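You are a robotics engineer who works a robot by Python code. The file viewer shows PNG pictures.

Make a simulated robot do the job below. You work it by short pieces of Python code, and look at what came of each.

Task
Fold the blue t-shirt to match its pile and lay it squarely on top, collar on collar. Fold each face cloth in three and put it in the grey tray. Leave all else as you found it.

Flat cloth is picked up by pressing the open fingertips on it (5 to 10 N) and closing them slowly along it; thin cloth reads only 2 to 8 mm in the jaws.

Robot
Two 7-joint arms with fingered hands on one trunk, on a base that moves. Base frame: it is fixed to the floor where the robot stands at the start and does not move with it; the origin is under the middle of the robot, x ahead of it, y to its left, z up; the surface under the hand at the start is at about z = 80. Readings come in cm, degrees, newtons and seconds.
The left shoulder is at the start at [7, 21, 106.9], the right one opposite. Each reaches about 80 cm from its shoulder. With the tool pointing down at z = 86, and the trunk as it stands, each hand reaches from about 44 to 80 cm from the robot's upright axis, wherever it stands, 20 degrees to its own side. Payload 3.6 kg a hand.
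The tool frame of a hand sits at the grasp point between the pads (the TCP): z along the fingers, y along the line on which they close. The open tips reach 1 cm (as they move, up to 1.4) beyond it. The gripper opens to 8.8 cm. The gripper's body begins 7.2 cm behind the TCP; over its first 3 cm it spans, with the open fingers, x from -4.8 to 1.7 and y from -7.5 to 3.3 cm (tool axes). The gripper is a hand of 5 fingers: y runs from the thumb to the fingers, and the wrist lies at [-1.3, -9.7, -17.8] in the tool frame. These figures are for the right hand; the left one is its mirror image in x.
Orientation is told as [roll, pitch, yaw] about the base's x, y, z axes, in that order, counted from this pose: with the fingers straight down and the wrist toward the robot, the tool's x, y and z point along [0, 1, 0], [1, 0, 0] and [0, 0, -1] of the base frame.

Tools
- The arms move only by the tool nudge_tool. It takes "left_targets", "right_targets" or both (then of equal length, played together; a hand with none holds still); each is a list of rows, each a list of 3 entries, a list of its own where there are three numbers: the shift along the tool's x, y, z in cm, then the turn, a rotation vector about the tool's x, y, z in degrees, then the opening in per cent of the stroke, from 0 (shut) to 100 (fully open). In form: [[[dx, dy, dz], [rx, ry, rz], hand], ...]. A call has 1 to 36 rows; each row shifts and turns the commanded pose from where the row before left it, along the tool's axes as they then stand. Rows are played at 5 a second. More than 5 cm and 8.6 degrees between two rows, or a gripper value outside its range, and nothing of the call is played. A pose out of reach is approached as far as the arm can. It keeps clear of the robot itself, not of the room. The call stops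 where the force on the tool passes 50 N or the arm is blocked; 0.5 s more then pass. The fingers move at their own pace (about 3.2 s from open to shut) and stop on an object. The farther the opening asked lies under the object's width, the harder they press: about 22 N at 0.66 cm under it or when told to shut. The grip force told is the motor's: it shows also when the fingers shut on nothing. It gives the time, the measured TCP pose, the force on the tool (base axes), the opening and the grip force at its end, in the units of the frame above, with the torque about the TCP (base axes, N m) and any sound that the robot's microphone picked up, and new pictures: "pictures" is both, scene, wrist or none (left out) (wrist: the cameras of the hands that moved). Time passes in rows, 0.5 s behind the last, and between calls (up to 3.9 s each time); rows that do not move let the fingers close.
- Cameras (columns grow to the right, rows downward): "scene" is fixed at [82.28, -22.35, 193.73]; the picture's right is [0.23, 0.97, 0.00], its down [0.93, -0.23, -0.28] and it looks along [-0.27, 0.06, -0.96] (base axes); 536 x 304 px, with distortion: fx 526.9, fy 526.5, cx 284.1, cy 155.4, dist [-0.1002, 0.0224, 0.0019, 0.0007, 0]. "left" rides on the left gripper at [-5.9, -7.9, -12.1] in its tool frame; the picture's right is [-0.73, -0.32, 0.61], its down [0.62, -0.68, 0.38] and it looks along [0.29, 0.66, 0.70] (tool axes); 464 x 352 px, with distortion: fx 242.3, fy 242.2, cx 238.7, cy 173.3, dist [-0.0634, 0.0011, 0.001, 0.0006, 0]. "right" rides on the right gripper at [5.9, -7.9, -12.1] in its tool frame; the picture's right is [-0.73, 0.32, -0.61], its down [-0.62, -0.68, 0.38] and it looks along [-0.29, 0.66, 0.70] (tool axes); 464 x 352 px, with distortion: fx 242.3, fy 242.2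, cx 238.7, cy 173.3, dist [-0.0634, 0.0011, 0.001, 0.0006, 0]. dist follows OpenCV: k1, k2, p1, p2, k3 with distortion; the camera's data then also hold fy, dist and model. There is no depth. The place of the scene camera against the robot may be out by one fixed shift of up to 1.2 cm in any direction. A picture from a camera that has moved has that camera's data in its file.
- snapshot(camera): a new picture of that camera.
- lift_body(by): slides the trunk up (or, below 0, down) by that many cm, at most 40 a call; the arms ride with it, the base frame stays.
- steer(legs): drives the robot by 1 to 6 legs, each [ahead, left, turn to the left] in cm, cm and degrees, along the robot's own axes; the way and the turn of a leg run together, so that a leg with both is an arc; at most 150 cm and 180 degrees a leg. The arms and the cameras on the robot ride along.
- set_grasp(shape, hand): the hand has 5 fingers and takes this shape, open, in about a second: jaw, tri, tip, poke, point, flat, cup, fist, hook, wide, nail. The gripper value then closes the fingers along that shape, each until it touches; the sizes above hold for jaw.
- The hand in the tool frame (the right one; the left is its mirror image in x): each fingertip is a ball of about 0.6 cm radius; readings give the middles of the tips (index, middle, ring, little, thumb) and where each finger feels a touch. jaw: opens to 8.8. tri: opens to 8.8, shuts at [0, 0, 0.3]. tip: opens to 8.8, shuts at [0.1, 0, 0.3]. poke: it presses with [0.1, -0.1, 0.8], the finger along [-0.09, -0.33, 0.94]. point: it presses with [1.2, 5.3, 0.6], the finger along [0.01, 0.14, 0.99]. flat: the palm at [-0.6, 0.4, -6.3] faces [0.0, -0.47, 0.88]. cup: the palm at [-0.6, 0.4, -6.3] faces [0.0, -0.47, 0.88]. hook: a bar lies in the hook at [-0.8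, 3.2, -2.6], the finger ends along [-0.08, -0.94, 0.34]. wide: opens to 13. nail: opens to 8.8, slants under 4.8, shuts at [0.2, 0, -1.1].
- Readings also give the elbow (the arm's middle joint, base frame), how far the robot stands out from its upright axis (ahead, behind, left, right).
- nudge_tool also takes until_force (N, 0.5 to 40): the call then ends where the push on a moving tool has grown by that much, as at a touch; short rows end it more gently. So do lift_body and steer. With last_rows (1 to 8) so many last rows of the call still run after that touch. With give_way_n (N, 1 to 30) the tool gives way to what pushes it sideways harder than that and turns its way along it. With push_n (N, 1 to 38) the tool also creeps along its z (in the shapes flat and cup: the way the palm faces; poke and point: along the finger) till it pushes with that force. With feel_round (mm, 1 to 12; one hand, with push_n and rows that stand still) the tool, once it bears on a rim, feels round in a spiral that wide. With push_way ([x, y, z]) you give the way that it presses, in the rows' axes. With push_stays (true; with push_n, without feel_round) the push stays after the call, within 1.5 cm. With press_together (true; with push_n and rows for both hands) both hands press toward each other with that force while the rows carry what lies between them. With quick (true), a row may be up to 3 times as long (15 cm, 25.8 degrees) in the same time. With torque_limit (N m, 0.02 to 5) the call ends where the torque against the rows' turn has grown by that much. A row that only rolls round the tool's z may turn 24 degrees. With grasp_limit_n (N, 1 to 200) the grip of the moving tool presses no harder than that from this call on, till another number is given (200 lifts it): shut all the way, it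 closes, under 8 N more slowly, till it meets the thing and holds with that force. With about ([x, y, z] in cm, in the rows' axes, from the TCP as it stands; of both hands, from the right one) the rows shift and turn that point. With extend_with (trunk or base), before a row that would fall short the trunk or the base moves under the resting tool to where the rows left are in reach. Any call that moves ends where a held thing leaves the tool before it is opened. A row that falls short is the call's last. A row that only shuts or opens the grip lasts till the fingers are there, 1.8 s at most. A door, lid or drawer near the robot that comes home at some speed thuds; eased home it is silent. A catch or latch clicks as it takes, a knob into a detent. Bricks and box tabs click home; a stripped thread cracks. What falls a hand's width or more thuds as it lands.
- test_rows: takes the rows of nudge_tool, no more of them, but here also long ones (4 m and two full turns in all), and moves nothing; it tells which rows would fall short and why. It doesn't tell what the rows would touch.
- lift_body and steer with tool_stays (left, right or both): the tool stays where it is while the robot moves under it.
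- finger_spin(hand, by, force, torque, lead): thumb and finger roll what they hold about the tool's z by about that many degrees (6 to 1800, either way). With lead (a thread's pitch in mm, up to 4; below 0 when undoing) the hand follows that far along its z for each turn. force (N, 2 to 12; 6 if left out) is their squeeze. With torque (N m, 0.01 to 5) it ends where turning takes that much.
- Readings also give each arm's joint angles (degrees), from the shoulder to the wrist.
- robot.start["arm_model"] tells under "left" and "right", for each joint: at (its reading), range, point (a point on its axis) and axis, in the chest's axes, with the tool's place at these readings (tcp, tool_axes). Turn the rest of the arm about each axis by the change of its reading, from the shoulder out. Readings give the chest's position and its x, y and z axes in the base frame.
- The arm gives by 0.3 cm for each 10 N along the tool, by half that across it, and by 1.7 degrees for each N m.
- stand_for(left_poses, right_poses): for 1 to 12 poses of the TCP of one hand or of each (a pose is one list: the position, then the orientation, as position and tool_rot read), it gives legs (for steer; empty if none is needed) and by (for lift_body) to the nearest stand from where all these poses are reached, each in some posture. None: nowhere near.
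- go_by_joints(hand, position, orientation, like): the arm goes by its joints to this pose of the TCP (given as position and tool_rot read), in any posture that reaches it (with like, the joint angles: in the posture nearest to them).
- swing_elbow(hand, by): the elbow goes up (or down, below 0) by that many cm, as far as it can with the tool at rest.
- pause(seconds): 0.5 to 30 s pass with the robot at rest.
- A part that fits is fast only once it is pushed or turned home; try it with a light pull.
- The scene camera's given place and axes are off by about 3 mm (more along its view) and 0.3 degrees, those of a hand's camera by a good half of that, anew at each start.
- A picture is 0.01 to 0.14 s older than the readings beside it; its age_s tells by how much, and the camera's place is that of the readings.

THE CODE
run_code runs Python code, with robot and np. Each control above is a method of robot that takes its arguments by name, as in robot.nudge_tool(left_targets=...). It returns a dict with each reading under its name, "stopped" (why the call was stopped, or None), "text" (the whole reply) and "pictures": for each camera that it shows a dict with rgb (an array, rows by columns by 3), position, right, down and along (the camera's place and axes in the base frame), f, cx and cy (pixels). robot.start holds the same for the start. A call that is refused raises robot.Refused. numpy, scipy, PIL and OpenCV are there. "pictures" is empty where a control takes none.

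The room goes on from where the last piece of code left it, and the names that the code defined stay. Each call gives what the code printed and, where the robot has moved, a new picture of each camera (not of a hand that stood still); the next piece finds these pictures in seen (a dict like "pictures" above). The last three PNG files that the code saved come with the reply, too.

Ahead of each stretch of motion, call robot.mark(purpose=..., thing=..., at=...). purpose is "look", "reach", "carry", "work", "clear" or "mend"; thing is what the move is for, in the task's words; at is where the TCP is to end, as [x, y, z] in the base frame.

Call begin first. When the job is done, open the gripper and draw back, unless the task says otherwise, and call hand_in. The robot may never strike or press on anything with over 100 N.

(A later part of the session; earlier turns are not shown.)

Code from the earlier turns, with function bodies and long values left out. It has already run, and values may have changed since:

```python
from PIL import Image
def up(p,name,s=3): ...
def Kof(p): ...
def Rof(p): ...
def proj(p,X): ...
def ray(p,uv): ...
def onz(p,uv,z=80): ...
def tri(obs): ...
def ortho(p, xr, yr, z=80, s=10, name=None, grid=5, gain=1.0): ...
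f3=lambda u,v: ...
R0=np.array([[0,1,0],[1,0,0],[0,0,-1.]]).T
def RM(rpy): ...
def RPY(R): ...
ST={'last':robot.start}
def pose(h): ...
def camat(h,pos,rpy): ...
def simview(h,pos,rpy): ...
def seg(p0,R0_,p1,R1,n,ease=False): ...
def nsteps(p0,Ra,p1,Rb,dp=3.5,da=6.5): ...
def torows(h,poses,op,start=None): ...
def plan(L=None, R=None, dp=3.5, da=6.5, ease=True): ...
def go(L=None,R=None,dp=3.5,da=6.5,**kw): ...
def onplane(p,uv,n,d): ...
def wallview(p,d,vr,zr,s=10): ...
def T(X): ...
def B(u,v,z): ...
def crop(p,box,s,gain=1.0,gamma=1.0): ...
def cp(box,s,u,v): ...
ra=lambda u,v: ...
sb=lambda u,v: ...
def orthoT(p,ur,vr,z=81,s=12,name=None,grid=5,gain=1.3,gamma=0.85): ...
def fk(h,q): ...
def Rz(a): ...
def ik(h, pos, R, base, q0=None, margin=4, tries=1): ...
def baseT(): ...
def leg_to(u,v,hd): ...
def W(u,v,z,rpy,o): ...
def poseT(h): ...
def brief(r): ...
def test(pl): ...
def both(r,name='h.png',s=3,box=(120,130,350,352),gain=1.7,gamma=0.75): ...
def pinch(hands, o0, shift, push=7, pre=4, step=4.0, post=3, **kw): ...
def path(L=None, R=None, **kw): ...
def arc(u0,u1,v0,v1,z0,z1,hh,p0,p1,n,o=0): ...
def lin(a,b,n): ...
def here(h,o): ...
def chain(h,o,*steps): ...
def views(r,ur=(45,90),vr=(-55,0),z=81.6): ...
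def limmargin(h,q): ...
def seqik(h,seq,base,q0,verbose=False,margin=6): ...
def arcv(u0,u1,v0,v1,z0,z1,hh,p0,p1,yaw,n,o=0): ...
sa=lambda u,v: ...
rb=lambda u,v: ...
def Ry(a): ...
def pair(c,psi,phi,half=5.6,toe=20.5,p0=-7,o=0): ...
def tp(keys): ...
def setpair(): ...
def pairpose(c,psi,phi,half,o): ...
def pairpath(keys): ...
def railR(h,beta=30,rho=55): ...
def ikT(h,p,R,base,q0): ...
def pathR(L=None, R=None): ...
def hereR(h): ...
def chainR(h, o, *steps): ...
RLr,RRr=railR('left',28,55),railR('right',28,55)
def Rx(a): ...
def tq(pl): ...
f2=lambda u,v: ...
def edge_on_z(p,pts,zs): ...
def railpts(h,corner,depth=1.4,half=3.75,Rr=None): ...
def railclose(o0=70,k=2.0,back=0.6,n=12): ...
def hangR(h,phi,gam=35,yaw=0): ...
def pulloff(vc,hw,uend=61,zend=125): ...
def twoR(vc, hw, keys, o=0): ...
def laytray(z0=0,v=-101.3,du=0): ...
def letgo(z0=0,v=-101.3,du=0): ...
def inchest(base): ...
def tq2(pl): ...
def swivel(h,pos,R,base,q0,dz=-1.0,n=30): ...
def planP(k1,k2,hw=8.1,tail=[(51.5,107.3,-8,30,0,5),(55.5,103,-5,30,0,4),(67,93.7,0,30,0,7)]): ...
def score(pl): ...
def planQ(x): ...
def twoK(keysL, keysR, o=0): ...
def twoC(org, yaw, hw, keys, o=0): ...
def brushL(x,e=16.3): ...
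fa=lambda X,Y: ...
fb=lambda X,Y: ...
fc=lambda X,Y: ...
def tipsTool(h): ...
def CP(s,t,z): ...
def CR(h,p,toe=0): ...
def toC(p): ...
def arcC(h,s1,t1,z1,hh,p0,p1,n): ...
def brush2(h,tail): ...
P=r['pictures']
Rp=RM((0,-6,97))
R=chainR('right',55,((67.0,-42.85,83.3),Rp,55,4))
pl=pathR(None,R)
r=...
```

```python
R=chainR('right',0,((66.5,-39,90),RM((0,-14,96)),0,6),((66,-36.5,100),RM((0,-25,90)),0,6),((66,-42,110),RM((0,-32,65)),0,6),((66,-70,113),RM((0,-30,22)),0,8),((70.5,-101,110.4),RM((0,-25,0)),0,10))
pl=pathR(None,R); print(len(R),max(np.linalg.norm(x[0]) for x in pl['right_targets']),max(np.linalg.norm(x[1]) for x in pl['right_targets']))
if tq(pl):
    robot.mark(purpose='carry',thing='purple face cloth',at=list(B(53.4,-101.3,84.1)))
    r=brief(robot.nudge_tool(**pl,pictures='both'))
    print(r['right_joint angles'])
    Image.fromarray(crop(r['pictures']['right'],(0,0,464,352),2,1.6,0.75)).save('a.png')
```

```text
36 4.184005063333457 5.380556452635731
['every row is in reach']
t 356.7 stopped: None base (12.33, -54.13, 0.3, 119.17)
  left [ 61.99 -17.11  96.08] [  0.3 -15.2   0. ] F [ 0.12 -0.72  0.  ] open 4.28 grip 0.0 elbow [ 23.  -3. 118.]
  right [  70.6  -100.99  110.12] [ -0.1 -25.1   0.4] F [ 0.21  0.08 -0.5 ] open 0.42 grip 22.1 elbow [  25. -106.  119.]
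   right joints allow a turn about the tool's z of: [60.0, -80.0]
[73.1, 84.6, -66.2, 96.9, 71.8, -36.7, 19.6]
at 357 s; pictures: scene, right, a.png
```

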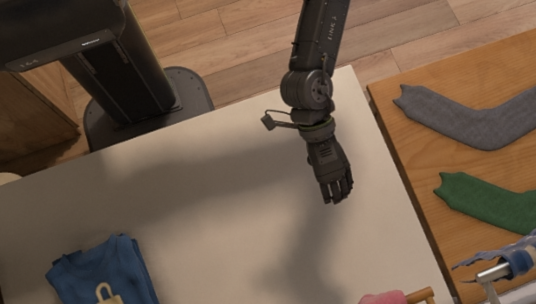

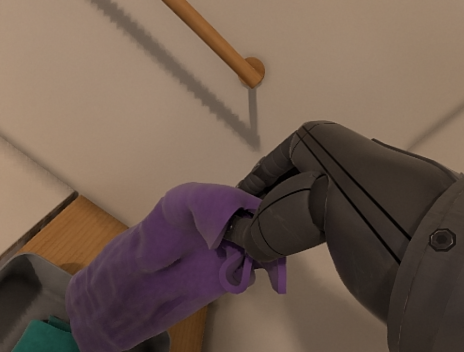

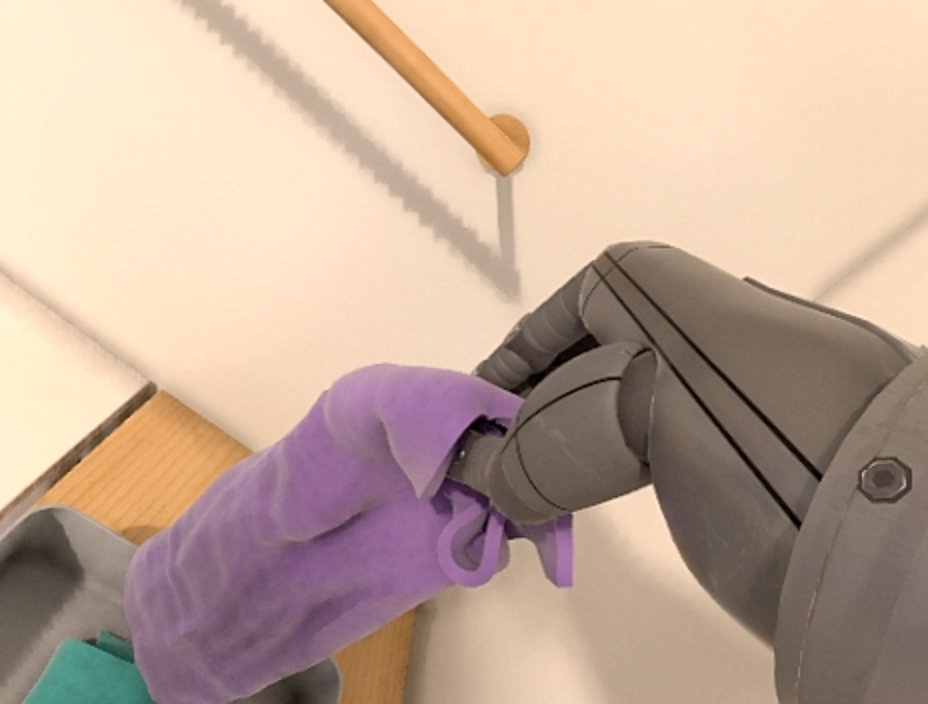

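```python
p=r['pictures']['right']
for z in (89,90.5):
    print(z,[T(onz(p,f2(x,y),z)[0]).round(1).tolist() for x,y in[(127,590),(133,650),(160,700)]])
print('green',[T(onz(p,f2(x,y),81.7)[0]).round(1).tolist() for x,y in[(68,641),(100,632),(25,700),(133,648)]])
print('rim',[T(onz(p,f2(x,y),86)[0]).round(1).tolist() for x,y in[(45,507),(130,547),(0,540),(330,660),(340,700)]])
R=laytray(1.4); pl=pathR(None,R); tq(pl)
```

```text
89 [[73.0, -96.6, 89.0], [70.6, -98.5, 89.0], [69.3, -100.8, 89.0]]
90.5 [[72.2, -96.5, 90.5], [70.0, -98.3, 90.5], [68.7, -100.5, 90.5]]
green [[72.6, -95.9, 81.7], [73.8, -97.1, 81.7], [69.2, -95.9, 81.7], [73.9, -99.2, 81.7]]
rim [[76.1, -90.3, 86.0], [76.7, -95.4, 86.0], [73.4, -89.9, 86.0], [76.7, -110.2, 86.0], [74.7, -111.8, 86.0]]
['every row is in reach']
at 358 s; pictures: scene
```

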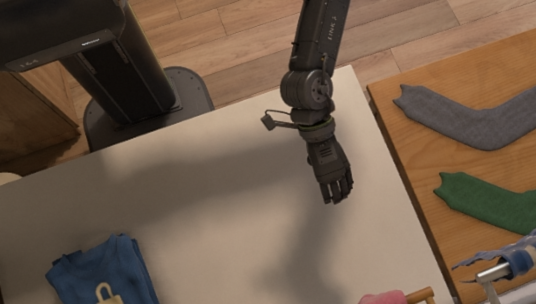

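```python
R=laytray(1.4,du=-0.4)
r=brief(robot.nudge_tool(**pathR(None,R[:-4]),pictures='wrist'))
Image.fromarray(crop(r['pictures']['right'],(0,0,464,352),2,1.6,0.75)).save('a.png')
r=brief(robot.nudge_tool(**pathR(None,R[-4:]),until_force=5,pictures='wrist'))
Image.fromarray(crop(r['pictures']['right'],(0,0,464,352),2,1.6,0.75)).save('b.png')
```

```text
t 363.0 stopped: None base (12.33, -54.13, 0.3, 118.9)
  left [ 61.99 -17.12  96.08] [  0.3 -15.2   0. ] F [ 0.07 -0.31 -0.2 ] open 4.28 grip 0.0 elbow [ 23.  -3. 118.]
  right [  55.16 -101.22   88.18] [ -0.1 -12.1  -0. ] F [-0.13 -0.29  0.4 ] open 0.38 grip 22.2 elbow [  18. -106.  120.]
   right joints allow a turn about the tool's z of: [80.0, 0.0]
t 365.6 stopped: None base (12.33, -54.13, 0.3, 118.9)
  left [ 61.99 -17.1   96.07] [  0.3 -15.2   0. ] F [-0.28 -0.67 -0.2 ] open 4.28 grip 0.1 elbow [ 23.  -3. 118.]
  right [  52.93 -101.25   84.08] [ 0.1 -6.1 -0.1] F [0.33 0.27 0.8 ] open 0.36 grip 22.2 elbow [  19. -106.  119.]
   right joints allow a turn about the tool's z of: [80.0, 0.0]
at 366 s; pictures: scene, right, a.png, b.png
```

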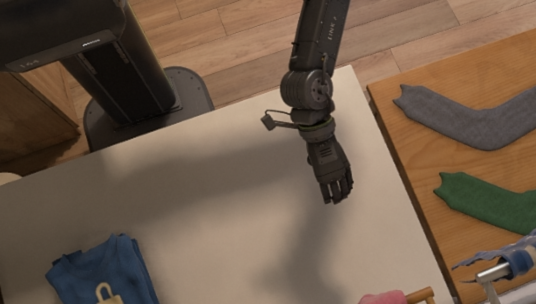

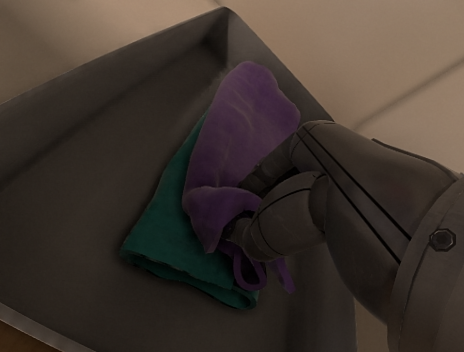

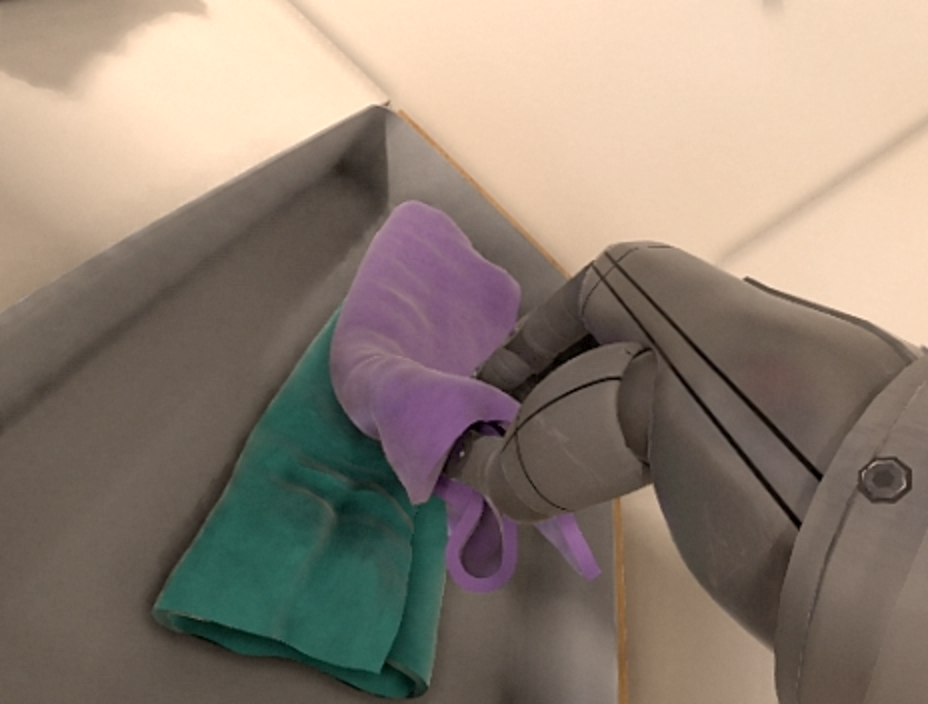

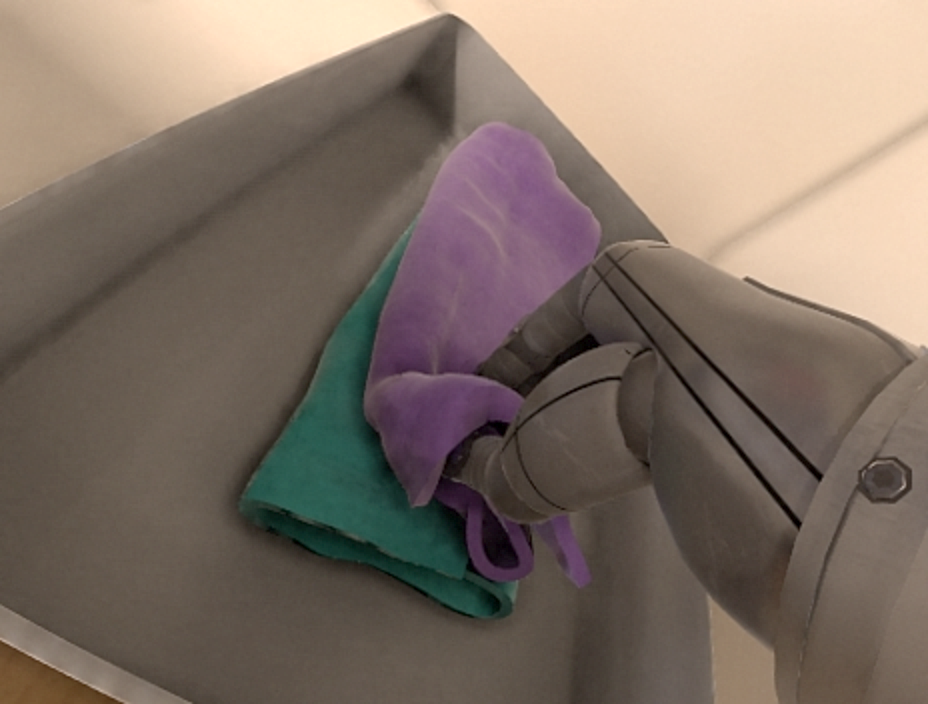

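```python
R=letgo(1.4,du=-0.4); pl=pathR(None,R)
if tq(pl):
    robot.mark(purpose='clear',thing='purple face cloth',at=list(B(*R[-1][0])))
    r=brief(robot.nudge_tool(**pl,pictures='wrist'))
    print(r['right_joint angles'])
    Image.fromarray(crop(r['pictures']['right'],(0,0,464,352),2,1.8,0.75)).save('a.png')
    orthoT(r['pictures']['right'],(40,82),(-116,-86),z=83,s=22,name='o.png',gain=1.8,gamma=.75)
```

```text
['every row is in reach']
t 369.5 stopped: None base (12.33, -54.13, 0.3, 119.02)
  left [ 62.   -17.1   96.06] [  0.3 -15.2   0. ] F [-0.44 -0.35 -0.5 ] open 4.28 grip 0.0 elbow [ 23.  -3. 118.]
  right [ 53.05 -99.32  98.97] [-0.   5.1 -0.3] F [-0.78  0.19  0.1 ] open 6.16 grip 0.1 elbow [  16. -106.  122.]
   right joints allow a turn about the tool's z of: [40.0, -70.0]
[64.2, 102.7, -71.0, 118.0, 80.9, -51.5, 21.0]
at 370 s; pictures: scene, right, a.png, o.png
```

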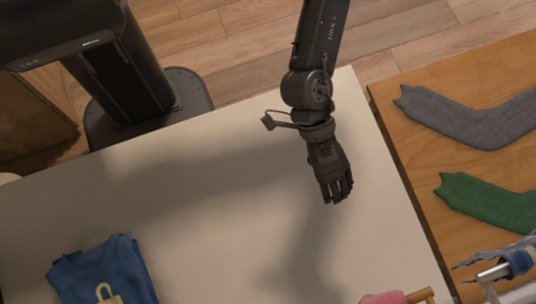

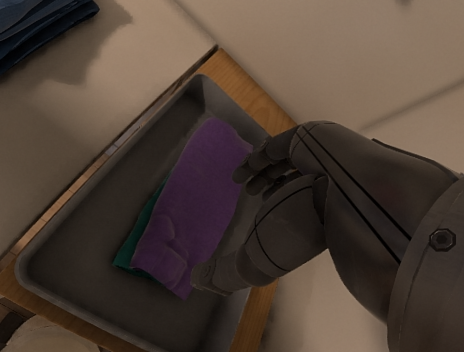

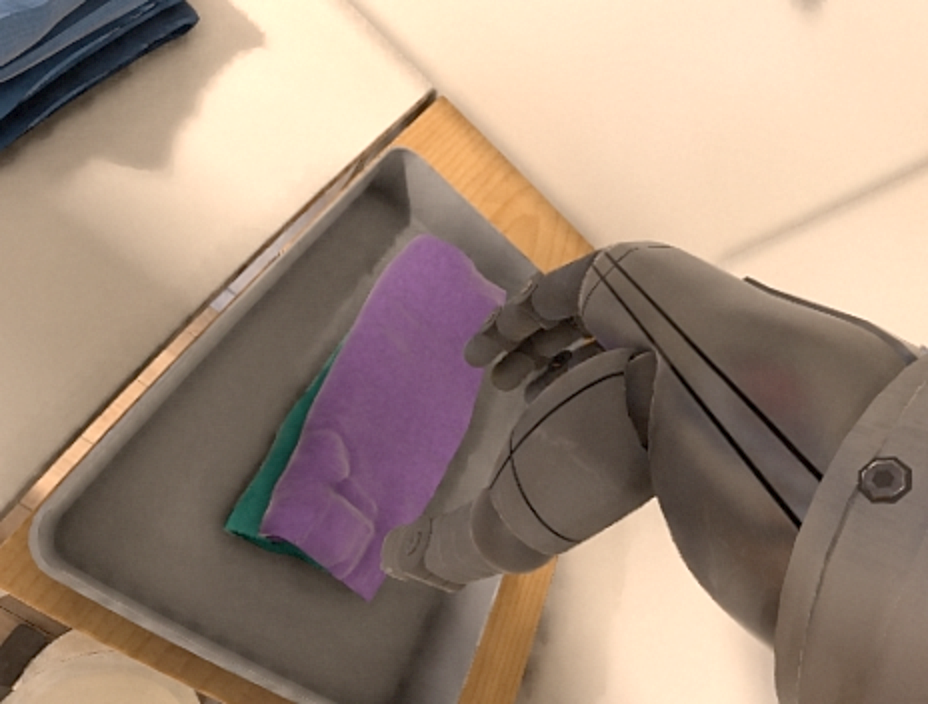

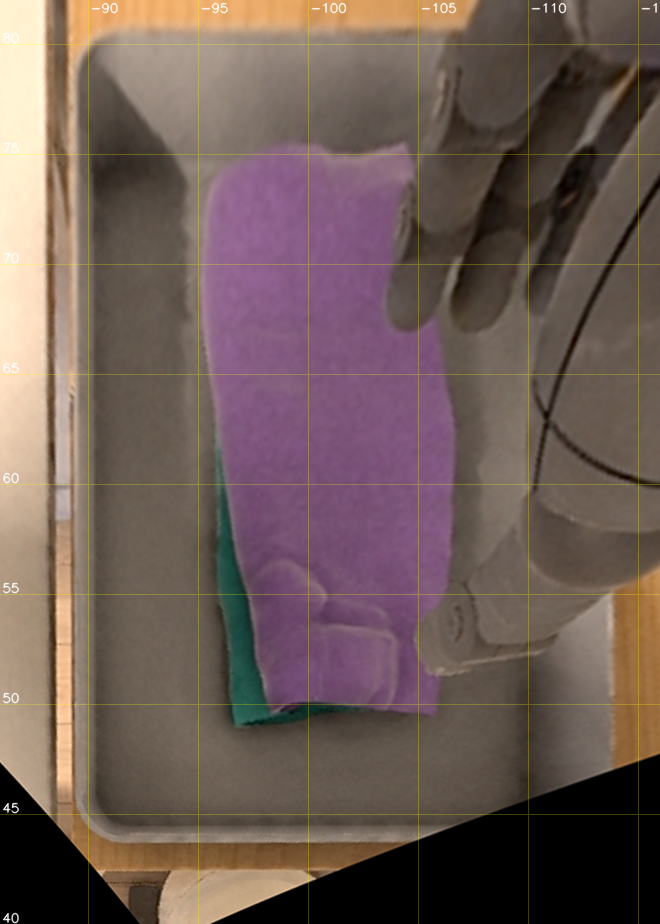

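```python
print(RLr.round(2),RRr.round(2))
cl=np.array([83.1,-14.7,104.4]); cr=np.array([82.2,-37.76,103.8])
pL,_=railpts('left',cl,1.5,Rr=RLr); pR,_=railpts('right',cr,1.5,Rr=RRr)
print(np.round(pL,1),np.round(pR,1))
qL=[90,40,-90,70,0,-40,100]; qR=[90,40,-90,70,0,-40,100]
for base in [(12.3,-54.1,0.3,119),(14,-48,0,119),(14,-44,0,119),(14,-40,0,119),(16,-50,6,119),(18,-54,0,119),(18,-54,10,119)]:
    out=[]
    for h,pp,Rr in(('left',pL,RLr),('right',pR,RRr)):
        for q in (pp[1],pp[2]):
            e,qq,el=ik(h,q,Rr,base,q0=qL,margin=6,tries=4); out.append((e,qq.tolist()))
    print(base); [print('   ',o) for o in out]
```

```text
[[ 0.   -0.47  0.88]
 [ 0.57 -0.72 -0.38]
 [ 0.82  0.51  0.27]] [[ 0.   -0.47  0.88]
 [ 0.57  0.72  0.38]
 [-0.82  0.51  0.27]]
[[ 79.1 -15.5 105. ]
 [ 82.8 -15.7 105.2]
 [ 82.8 -19.6 108.4]] [[ 78.2 -36.9 104.4]
 [ 81.9 -36.7 104.6]
 [ 81.9 -32.8 107.8]]
(12.3, -54.1, 0.3, 119)
    (np.float64(4.49), [55.0, 39.0, -43.0, 30.0, -0.0, 75.0, -1.0])
    (np.float64(2.57), [58.0, 37.0, -44.0, 32.0, -0.0, 75.0, -0.0])
    (np.float64(0.96), [68.0, -17.0, -107.0, 12.0, -112.0, -59.0, 137.0])
    (np.float64(1.51), [70.0, -17.0, -91.0, 19.0, -125.0, -50.0, 133.0])
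(14, -48, 0, 119)
    (np.float64(1.95), [52.0, 37.0, -42.0, 36.0, -0.0, 75.0, -4.0])
    (np.float64(0.12), [55.0, 35.0, -44.0, 38.0, 1.0, 75.0, -3.0])
    (np.float64(0.0), [81.0, -4.0, -137.0, 42.0, -77.0, -71.0, 124.0])
    (np.float64(0.0), [83.0, -7.0, -133.0, 41.0, -77.0, -66.0, 123.0])
(14, -44, 0, 119)
    (np.float64(0.84), [52.0, 34.0, -42.0, 37.0, -1.0, 75.0, -6.0])
    (np.float64(0.01), [72.0, 41.0, -97.0, 46.0, -133.0, -75.0, 157.0])
    (np.float64(0.0), [82.0, 4.0, -133.0, 49.0, -83.0, -72.0, 123.0])
    (np.float64(0.0), [85.0, -0.0, -132.0, 50.0, -79.0, -68.0, 121.0])
(14, -40, 0, 119)
    (np.float64(0.03), [59.0, 35.0, -69.0, 38.0, -156.0, -75.0, 164.0])
    (np.float64(0.0), [79.0, 38.0, -114.0, 53.0, -118.0, -75.0, 148.0])
    (np.float64(0.0), [83.0, 9.0, -133.0, 54.0, -86.0, -73.0, 124.0])
    (np.float64(0.0), [86.0, 7.0, -130.0, 56.0, -83.0, -68.0, 121.0])
(16, -50, 6, 119)
    (np.float64(2.78), [63.0, 38.0, -77.0, 39.0, -151.0, -75.0, 166.0])
    (np.float64(0.6), [58.0, 31.0, -49.0, 37.0, 1.0, 75.0, -3.0])
    (np.float64(0.0), [83.0, 7.0, -131.0, 60.0, -77.0, -71.0, 111.0])
    (np.float64(0.0), [84.0, 5.0, -124.0, 59.0, -78.0, -64.0, 109.0])
(18, -54, 0, 119)
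    (np.float64(3.01), [54.0, 53.0, -68.0, 48.0, -152.0, -75.0, 166.0])
    (np.float64(0.55), [46.0, 44.0, -35.0, 47.0, -1.0, 75.0, 1.0])
    (np.float64(0.0), [81.0, -7.0, -132.0, 50.0, -75.0, -68.0, 113.0])
    (np.float64(0.0), [82.0, -11.0, -128.0, 47.0, -74.0, -63.0, 112.0])
(18, -54, 10, 119)
    (np.float64(3.44), [56.0, 33.0, -48.0, 35.0, 0.0, 75.0, -1.0])
    (np.float64(1.51), [58.0, 31.0, -49.0, 37.0, -0.0, 75.0, -0.0])
    (np.float64(0.0), [80.0, 12.0, -121.0, 67.0, -81.0, -66.0, 101.0])
    (np.float64(0.0), [85.0, 5.0, -126.0, 65.0, -71.0, -66.0, 101.0])
at 370 s; pictures: none, as the robot has not moved
```

```python
for base in [(14,-40,0,119),(15,-39,0,119),(15,-38,0,116),(15,-37,0,119),(16,-38,0,119)]:
    print(base)
    for q,rp in [((70.5,-101,112),(0,-25,0)),((71.9,-101.3,104.6),(0,-25,0)),((62.6,-101.3,98),(0,-22,0)),((53,-101.3,85.5),(0,-6,0)),((51.1,-101.3,86.4),(0,16,0))]:
        e,qq,el=ik('right',q,RM(rp),base,q0=[73,70,-66,80,70,-37,20],margin=6); print('   ',e,qq.tolist(),el)
    for h,pp,Rr in(('left',pL,RLr),('right',pR,RRr)):
        e,qq,el=ik(h,pp[1],Rr,base,q0=[82,20,-125,55,-95,-72,130],margin=4); print('   ',h,e,qq.tolist(),el)
```

```text
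(14, -40, 0, 119)
    0.0 [71.0, 81.0, -57.0, 66.0, 104.0, -44.0, -25.0] [ 28. -91. 118.]
    0.0 [57.0, 78.0, -52.0, 62.0, 111.0, -35.0, -34.0] [ 29. -90. 116.]
    0.0 [79.0, 95.0, -96.0, 79.0, 137.0, -21.0, -50.0] [ 21. -92. 119.]
    0.01 [86.0, 97.0, -120.0, 80.0, 138.0, -20.0, -53.0] [ 19. -92. 118.]
    0.0 [58.0, 92.0, -85.0, 76.0, 107.0, -45.0, -23.0] [ 22. -92. 118.]
    left 0.01 [64.0, 36.0, -83.0, 38.0, -145.0, -77.0, 161.0] [ 45.  -3. 108.]
    right 0.0 [80.0, 12.0, -124.0, 54.0, -94.0, -69.0, 124.0] [ 50. -65. 112.]
(15, -39, 0, 119)
    0.0 [71.0, 83.0, -57.0, 65.0, 107.0, -44.0, -28.0] [ 28. -90. 119.]
    0.0 [56.0, 79.0, -52.0, 61.0, 115.0, -36.0, -37.0] [ 29. -90. 116.]
    0.0 [83.0, 96.0, -100.0, 78.0, 140.0, -23.0, -53.0] [ 21. -91. 119.]
    0.0 [96.0, 99.0, -128.0, 79.0, 136.0, -23.0, -55.0] [ 19. -91. 117.]
    0.0 [58.0, 93.0, -86.0, 75.0, 110.0, -45.0, -26.0] [ 23. -91. 119.]
    left 0.0 [69.0, 39.0, -99.0, 46.0, -131.0, -77.0, 153.0] [ 45.  -1. 110.]
    right 0.0 [81.0, 15.0, -124.0, 59.0, -94.0, -69.0, 122.0] [ 51. -66. 113.]
(15, -38, 0, 116)
    0.0 [75.0, 80.0, -53.0, 60.0, 103.0, -51.0, -29.0] [ 30. -89. 116.]
    0.0 [62.0, 78.0, -51.0, 57.0, 111.0, -41.0, -36.0] [ 30. -88. 114.]
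    0.0 [82.0, 96.0, -93.0, 76.0, 134.0, -28.0, -48.0] [ 21. -90. 116.]
    0.0 [90.0, 101.0, -117.0, 79.0, 131.0, -28.0, -50.0] [ 19. -90. 115.]
    0.0 [62.0, 94.0, -85.0, 74.0, 109.0, -50.0, -27.0] [ 22. -90. 116.]
    left 0.0 [80.0, 41.0, -116.0, 54.0, -118.0, -77.0, 148.0] [ 46.   1. 111.]
    right 0.0 [85.0, 19.0, -124.0, 65.0, -93.0, -67.0, 121.0] [ 51. -66. 112.]
(15, -37, 0, 119)
    0.0 [70.0, 80.0, -53.0, 58.0, 108.0, -47.0, -34.0] [ 29. -88. 118.]
    0.0 [55.0, 76.0, -45.0, 53.0, 114.0, -41.0, -43.0] [ 31. -87. 115.]
    0.0 [77.0, 94.0, -95.0, 72.0, 148.0, -26.0, -61.0] [ 22. -89. 119.]
    0.01 [83.0, 96.0, -119.0, 73.0, 152.0, -25.0, -67.0] [ 21. -89. 118.]
    0.0 [57.0, 91.0, -85.0, 68.0, 114.0, -46.0, -32.0] [ 24. -89. 118.]
    left 0.0 [73.0, 38.0, -108.0, 50.0, -123.0, -77.0, 149.0] [ 46.   1. 111.]
    right 0.0 [81.0, 18.0, -125.0, 60.0, -95.0, -70.0, 123.0] [ 51. -65. 113.]
(16, -38, 0, 119)
    0.0 [71.0, 84.0, -57.0, 64.0, 110.0, -44.0, -31.0] [ 29. -89. 119.]
    0.0 [56.0, 81.0, -52.0, 60.0, 118.0, -36.0, -40.0] [ 30. -89. 116.]
    0.0 [88.0, 97.0, -104.0, 76.0, 142.0, -25.0, -56.0] [ 22. -90. 118.]
    0.0 [110.0, 102.0, -137.0, 77.0, 130.0, -27.0, -53.0] [ 19. -89. 116.]
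    0.0 [59.0, 94.0, -88.0, 73.0, 112.0, -44.0, -30.0] [ 24. -90. 119.]
    left 0.0 [73.0, 41.0, -108.0, 53.0, -124.0, -77.0, 148.0] [ 46.   1. 111.]
    right 0.0 [81.0, 18.0, -125.0, 64.0, -94.0, -70.0, 119.0] [ 52. -66. 113.]
at 370 s; pictures: none, as the robot has not moved
```

```python
P={c:robot.snapshot(camera=c)['pictures'][c] for c in('left','scene')}
for z in (100,105,110,117,125):
    print(z,[T(onz(P['scene'],uv,z)[0]).round(1).tolist() for uv in[(452,268),(480,277),(505,262),(535,232)]])
Image.fromarray(crop(P['left'],(0,0,464,352),2,1.6,0.75)).save('a.png')
print(leg_to(14.7,-38,0), r['stands out'])
```

```text
100 [[83.6, -1.3, 100.0], [86.8, 2.8, 100.0], [86.0, 8.2, 100.0], [83.2, 15.8, 100.0]]
105 [[83.4, -2.9, 105.0], [86.4, 1.0, 105.0], [85.7, 6.1, 105.0], [83.0, 13.3, 105.0]]
110 [[83.2, -4.5, 110.0], [86.0, -0.8, 110.0], [85.3, 4.0, 110.0], [82.8, 10.8, 110.0]]
117 [[82.8, -6.7, 117.0], [85.4, -3.4, 117.0], [84.8, 1.0, 117.0], [82.5, 7.3, 117.0]]
125 [[82.5, -9.3, 125.0], [84.8, -6.3, 125.0], [84.2, -2.3, 125.0], [82.1, 3.3, 125.0]]
[2.41, 16.12, -0.3] [54.0, 27.0, 58.0, 58.0]
at 370 s; pictures: a.png
```

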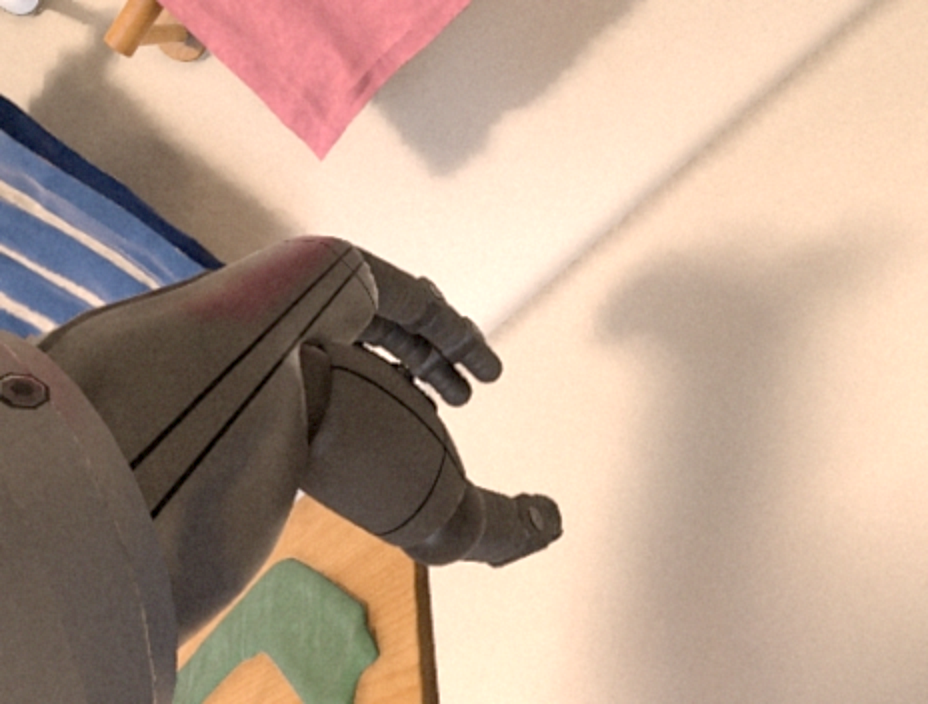

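```python
robot.mark(purpose='reach',thing='pink face cloth',at=list(B(75,-39.8,106)))
r=brief(robot.steer(legs=[leg_to(14.7,-38,0)]))
print(r['left_joint angles'],r['right_joint angles'])
def pre(nL=(8,10),viaL=Rz(-35)@Ry(-55)@R0,viaR=Rz(35)@Ry(-55)@R0,pl_=(68,-8,103),pr_=(64,-60,105),n1=11,n2=11):
    L=chainR('left',50,(np.array(pl_,float),viaL,60,n1),(np.array([75,-13.5,106.5]),RLr,70,n2))
    R=chainR('right',70,(np.array(pr_,float),viaR,70,n1),(np.array([74.5,-39,106]),RRr,70,n2))
    return L,R
L,R=pre(); pl=pathR(L,R); print(score(pl)); print([max(np.linalg.norm(x[i]) for x in pl[h+'_targets']) for h in('left','right') for i in(0,1)])
```

```text
t 371.7 stopped: None base (15.06, -37.7, -0.2, 119.02)
  left [64.55 -1.05 96.1 ] [  0.3 -15.2  -0.2] F [ 0.24 -0.53 -0.3 ] open 4.28 grip 0.0 elbow [ 25.  14. 118.]
  right [ 55.31 -83.22  98.98] [ 0.1  5.1 -0.5] F [-0.77  0.29  0.3 ] open 6.16 grip 0.1 elbow [ 19. -89. 122.]
[90.9, 88.5, -107.4, 121.5, 35.6, -38.5, 60.9] [64.2, 102.7, -71.0, 117.9, 80.9, -51.6, 21.1]
(0, 'OK')
[np.float64(1.0501969767619788), np.float64(6.809687844534432), np.float64(2.4419467418434824), np.float64(6.809687844534432)]
at 372 s; pictures: scene, right, left
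```

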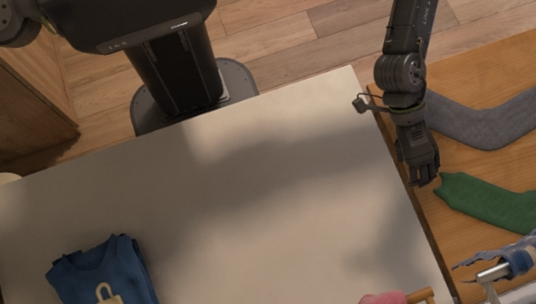

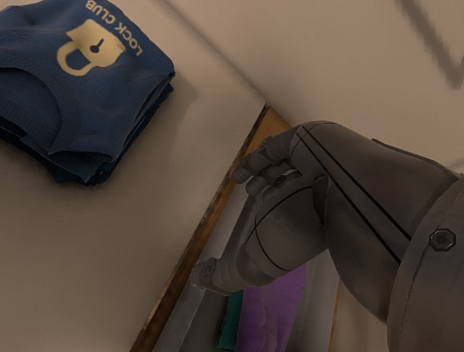

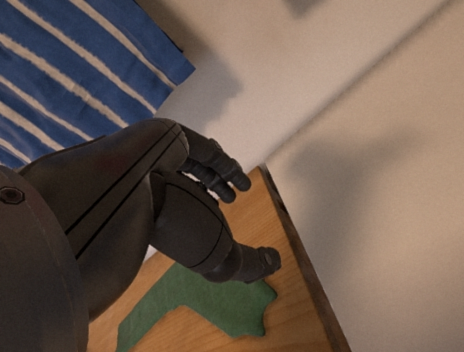

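```python
r=brief(robot.nudge_tool(**pl,pictures='both'))
print(r['left_joint angles'],r['right_joint angles'])
both(r,box=(0,0,464,352),s=2,gain=1.4)
```

```text
t 380.2 stopped: None base (15.06, -37.7, -0.2, 118.99)
  left [ 74.99 -13.33 106.45] [ 108.3  -30.7 -123.1] F [-1.88 -3.31 -1.9 ] open 6.19 grip 0.0 elbow [ 35.   6. 103.]
  right [ 74.46 -39.02 105.92] [-108.   -30.5  123. ] F [ 2.41 -0.06 -0.2 ] open 6.16 grip 0.2 elbow [ 49. -73. 114.]
   left joints allow a turn about the tool's z of: [150.0, -140.0] | right joints allow a turn about the tool's z of: [210.0, -170.0]
[34.6, 52.1, -43.5, 78.2, -164.8, -58.8, 162.3] [81.7, 32.4, -118.8, 88.8, -97.6, -64.5, 106.5]
at 380 s; pictures: scene, right, left, h.png
```

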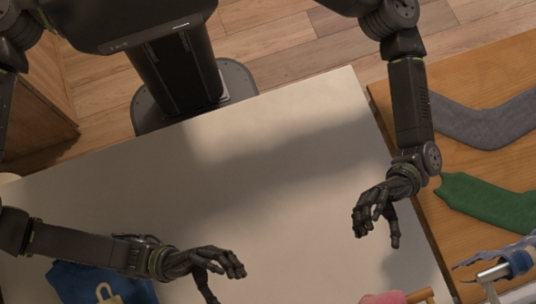

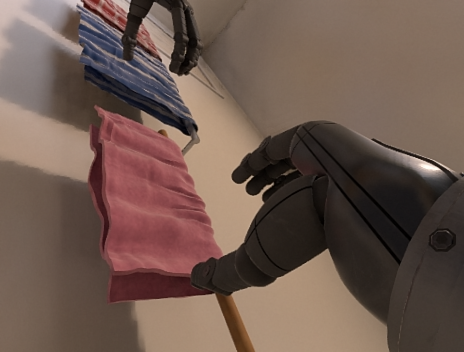

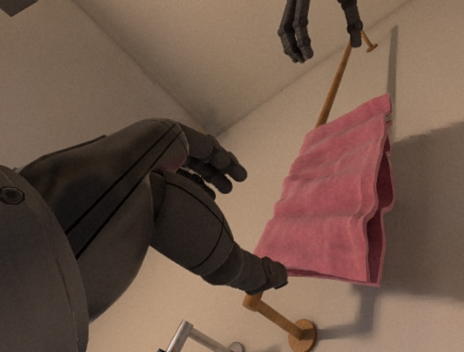

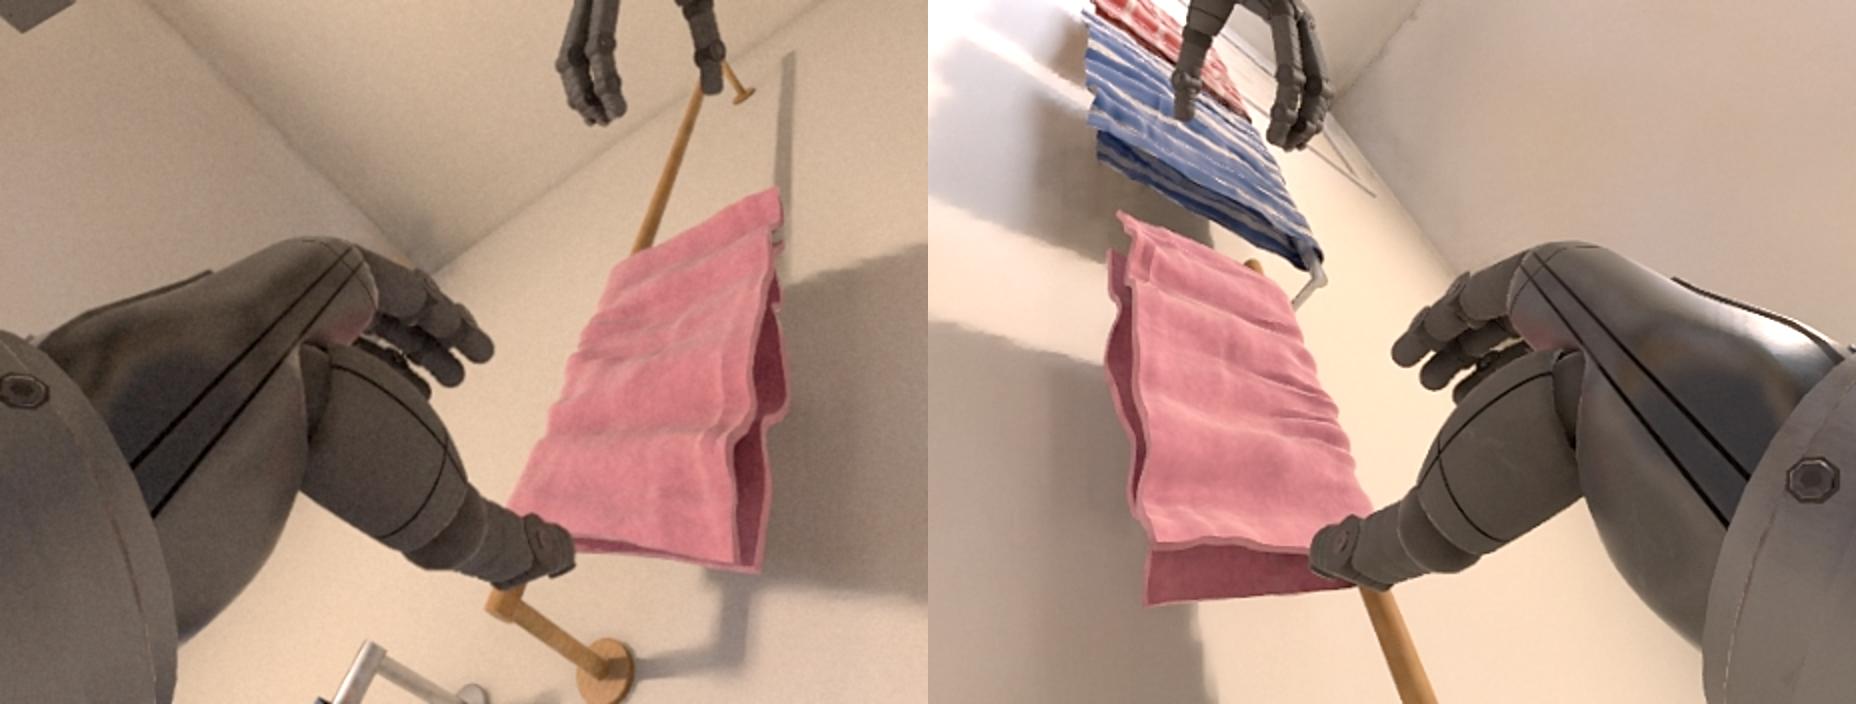

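```python
P=r['pictures']
pts={'front L':((737,563),(1117,212)),'back L':((759,573),(1110,251)),'front R':((778,186),(1152,545)),'back R':((781,243),(1143,605))}
for k,(a,b) in pts.items():
    X,e=tri([(P['left'],f2(*a)),(P['right'],f2(b[0]-928,b[1]))]); print(k,T(X),e)
Image.fromarray(np.hstack([crop(P['left'],(320,80,420,300),5,1.5,0.8),crop(P['right'],(70,90,170,310),5,1.3,0.8)])).save('a.png')
print(r['left_fingertips'])
```

```text
front L [ 83.95 -14.25 103.45] [0.06, 0.06]
back L [ 86.42 -15.12 104.04] [0.16, 0.16]
front R [ 82.94 -37.76 102.75] [0.03, 0.03]
back R [ 87.07 -38.12 104.47] [0.04, 0.04]
[[-0.46, 3.66, 0.26], [0.87, 3.69, 0.33], [2.27, 3.74, 0.01], [3.64, 3.74, -1.11], [0.06, -3.65, 0.27]]
at 380 s; pictures: a.png
```

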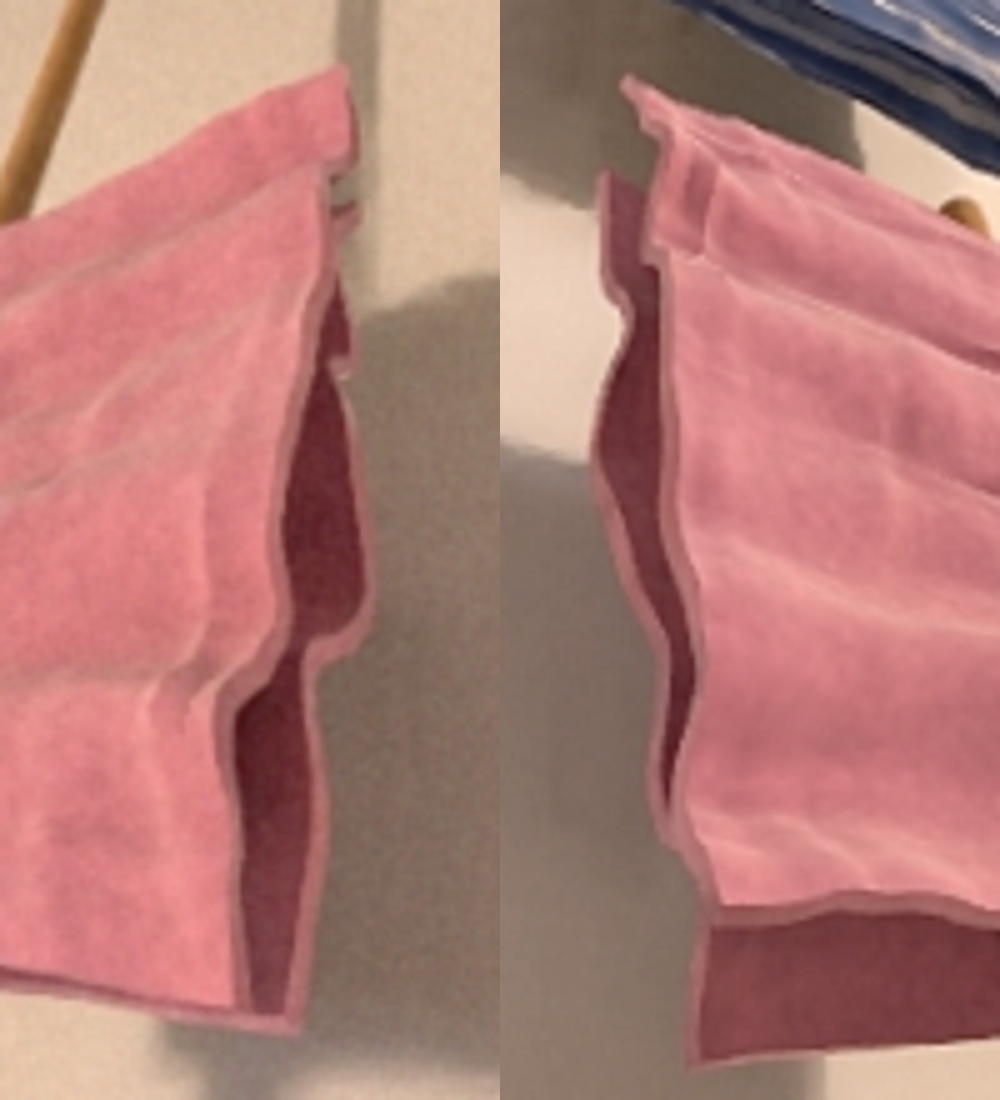

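```python
cl=np.array([83.95,-14.25,103.5]); cr=np.array([82.95,-37.76,102.9])
pL,_=railpts('left',cl,1.15,Rr=RLr); pR,_=railpts('right',cr,1.6,Rr=RRr)
print(np.round(pL,1),np.round(pR,1))
L=chainR('left',70,(pL[0],RLr,70,4),(pL[1],RLr,70,3),(pL[2],RLr,70,5)); R=chainR('right',70,(pR[0],RRr,70,4),(pR[1],RRr,70,3),(pR[2],RRr,70,5))
print(score(pathR(L,R)))
def closeW(h,p,Rr,k=2.0,back=0.6,n=3):
    q_=p-k*Rr[:,1]+[-back,0,0]; return [(p+(q_-p)*i/n,Rr,0) for i in range(1,n+1)]
L2=L+closeW('left',pL[2],RLr); R2=R+closeW('right',pR[2],RRr)
print(score(pathR(L2,R2)),L2[-1][0],R2[-1][0])
```

```text
[[ 80.  -15.1 104.1]
 [ 83.3 -15.3 104.3]
 [ 83.3 -19.2 107.5]] [[ 79.  -36.9 103.5]
 [ 82.8 -36.7 103.7]
 [ 82.8 -32.8 106.9]]
(0, 'OK')
(0, 'OK') [ 83.67842477 -17.71571957 106.48626638] [ 83.12842477 -34.29428043 105.88626638]
at 380 s; pictures: scene
```

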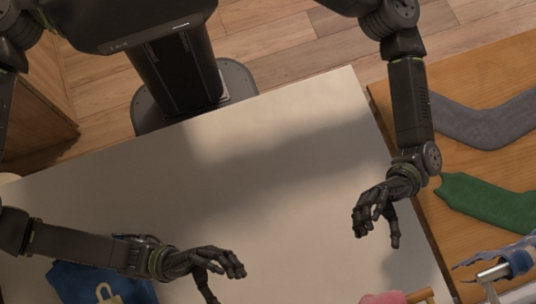

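```python
robot.mark(purpose='reach',thing='pink face cloth',at=list(B(*pR[2])))
r=brief(robot.nudge_tool(**pathR(L,R),pictures='wrist'))
print(r['left_joint angles'],r['right_joint angles'])
both(r,box=(0,0,464,352),s=2,gain=1.4)
```

```text
t 383.0 stopped: None base (15.06, -37.7, -0.2, 119.02)
  left [ 83.35 -19.13 107.46] [ 108.2  -30.3 -123. ] F [-2.18 -3.38 -2.2 ] open 6.19 grip 0.1 elbow [ 45.   1. 109.]
  right [ 82.81 -32.81 106.85] [-108.   -30.4  123. ] F [ 1.98 -0.32  0.  ] open 6.16 grip 0.0 elbow [ 52. -64. 113.]
   left joints allow a turn about the tool's z of: [130.0, -50.0] | right joints allow a turn about the tool's z of: [80.0, -60.0]
[65.6, 40.8, -84.6, 57.5, -140.1, -64.9, 151.6] [80.2, 13.8, -116.5, 59.4, -97.3, -62.5, 120.5]
at 383 s; pictures: scene, right, left, h.png
```

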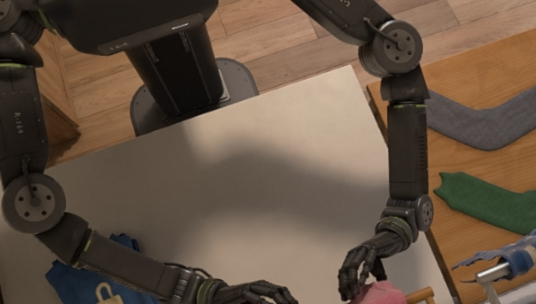

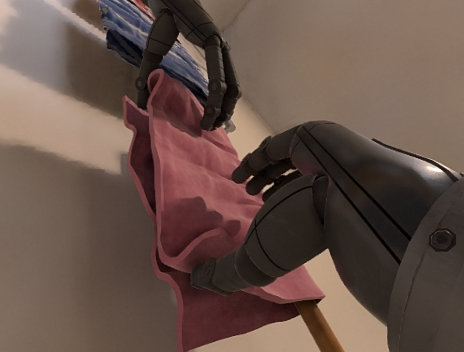

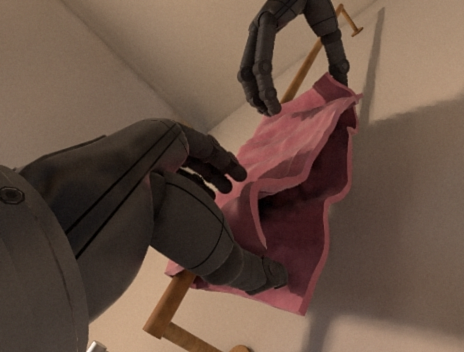

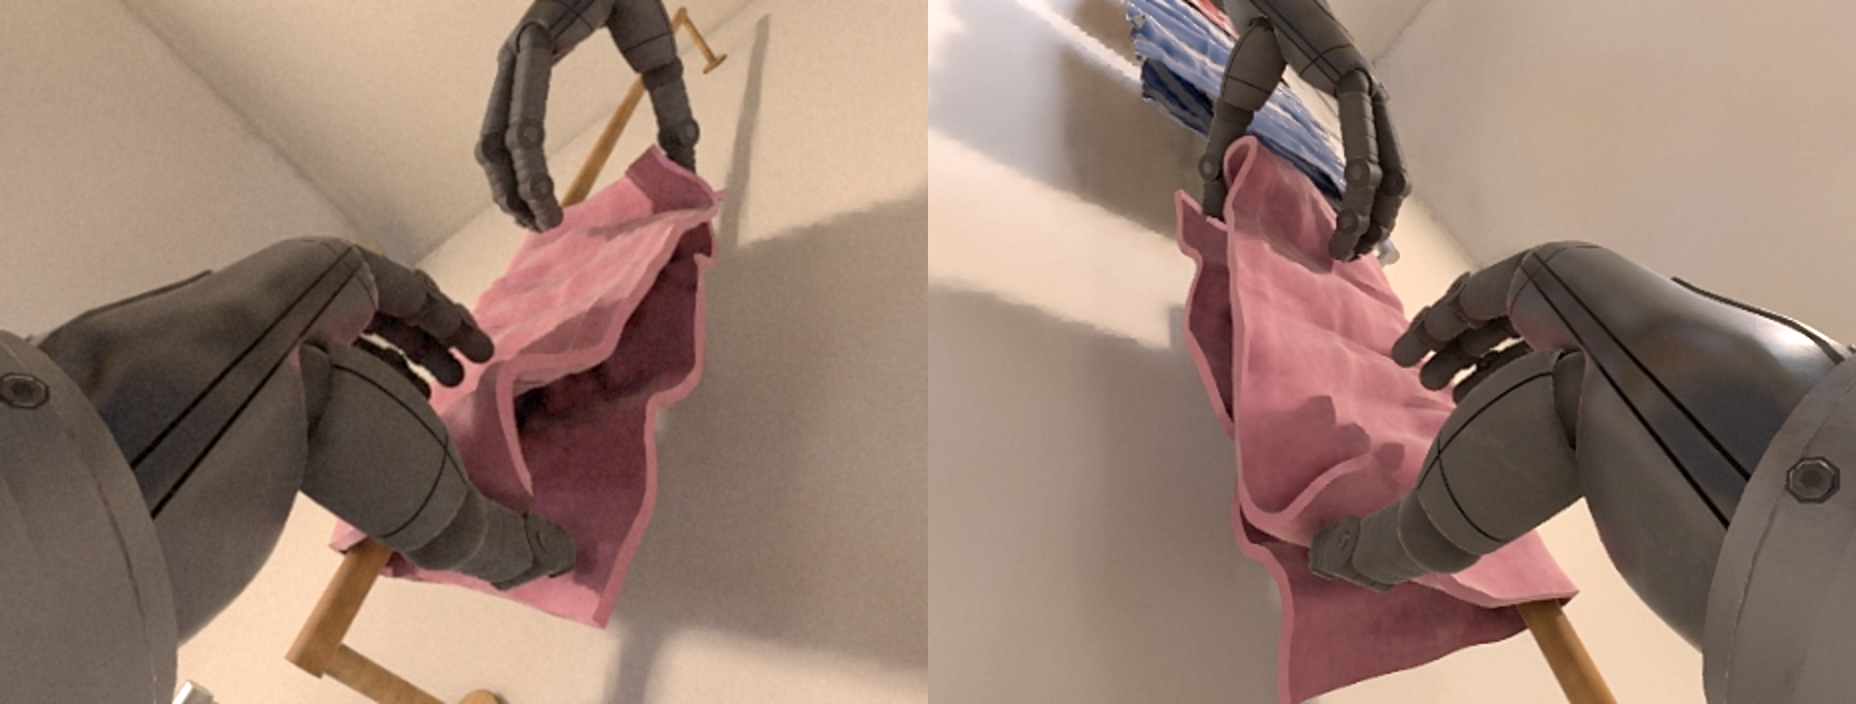

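```python
P={c:robot.snapshot(camera=c)['pictures'][c] for c in('left','right')}
a=np.hstack([crop(P['left'],(200,150,340,330),5,1.6,0.8),crop(P['right'],(105,45,245,225),5,1.4,0.8)]); Image.fromarray(a).save('a.png')
b=np.hstack([crop(P['left'],(240,20,380,200),5,1.6,0.8),crop(P['right'],(135,170,275,350),5,1.4,0.8)]); Image.fromarray(b).save('b.png')
for h in('left','right'):
    p,Rr=hereR(h); print(h,(p+np.array(ST['last'][h+'_fingertips'])@Rr.T).round(1).tolist())
```

```text
left [[81.9, -22.1, 109.0], [81.9, -21.4, 110.1], [81.6, -20.5, 111.2], [80.6, -19.4, 112.0], [85.3, -16.6, 105.7]]
right [[81.4, -29.8, 108.3], [81.4, -30.6, 109.5], [81.1, -31.4, 110.5], [80.1, -32.5, 111.5], [84.8, -35.3, 105.0]]
at 384 s; pictures: a.png, b.png
```

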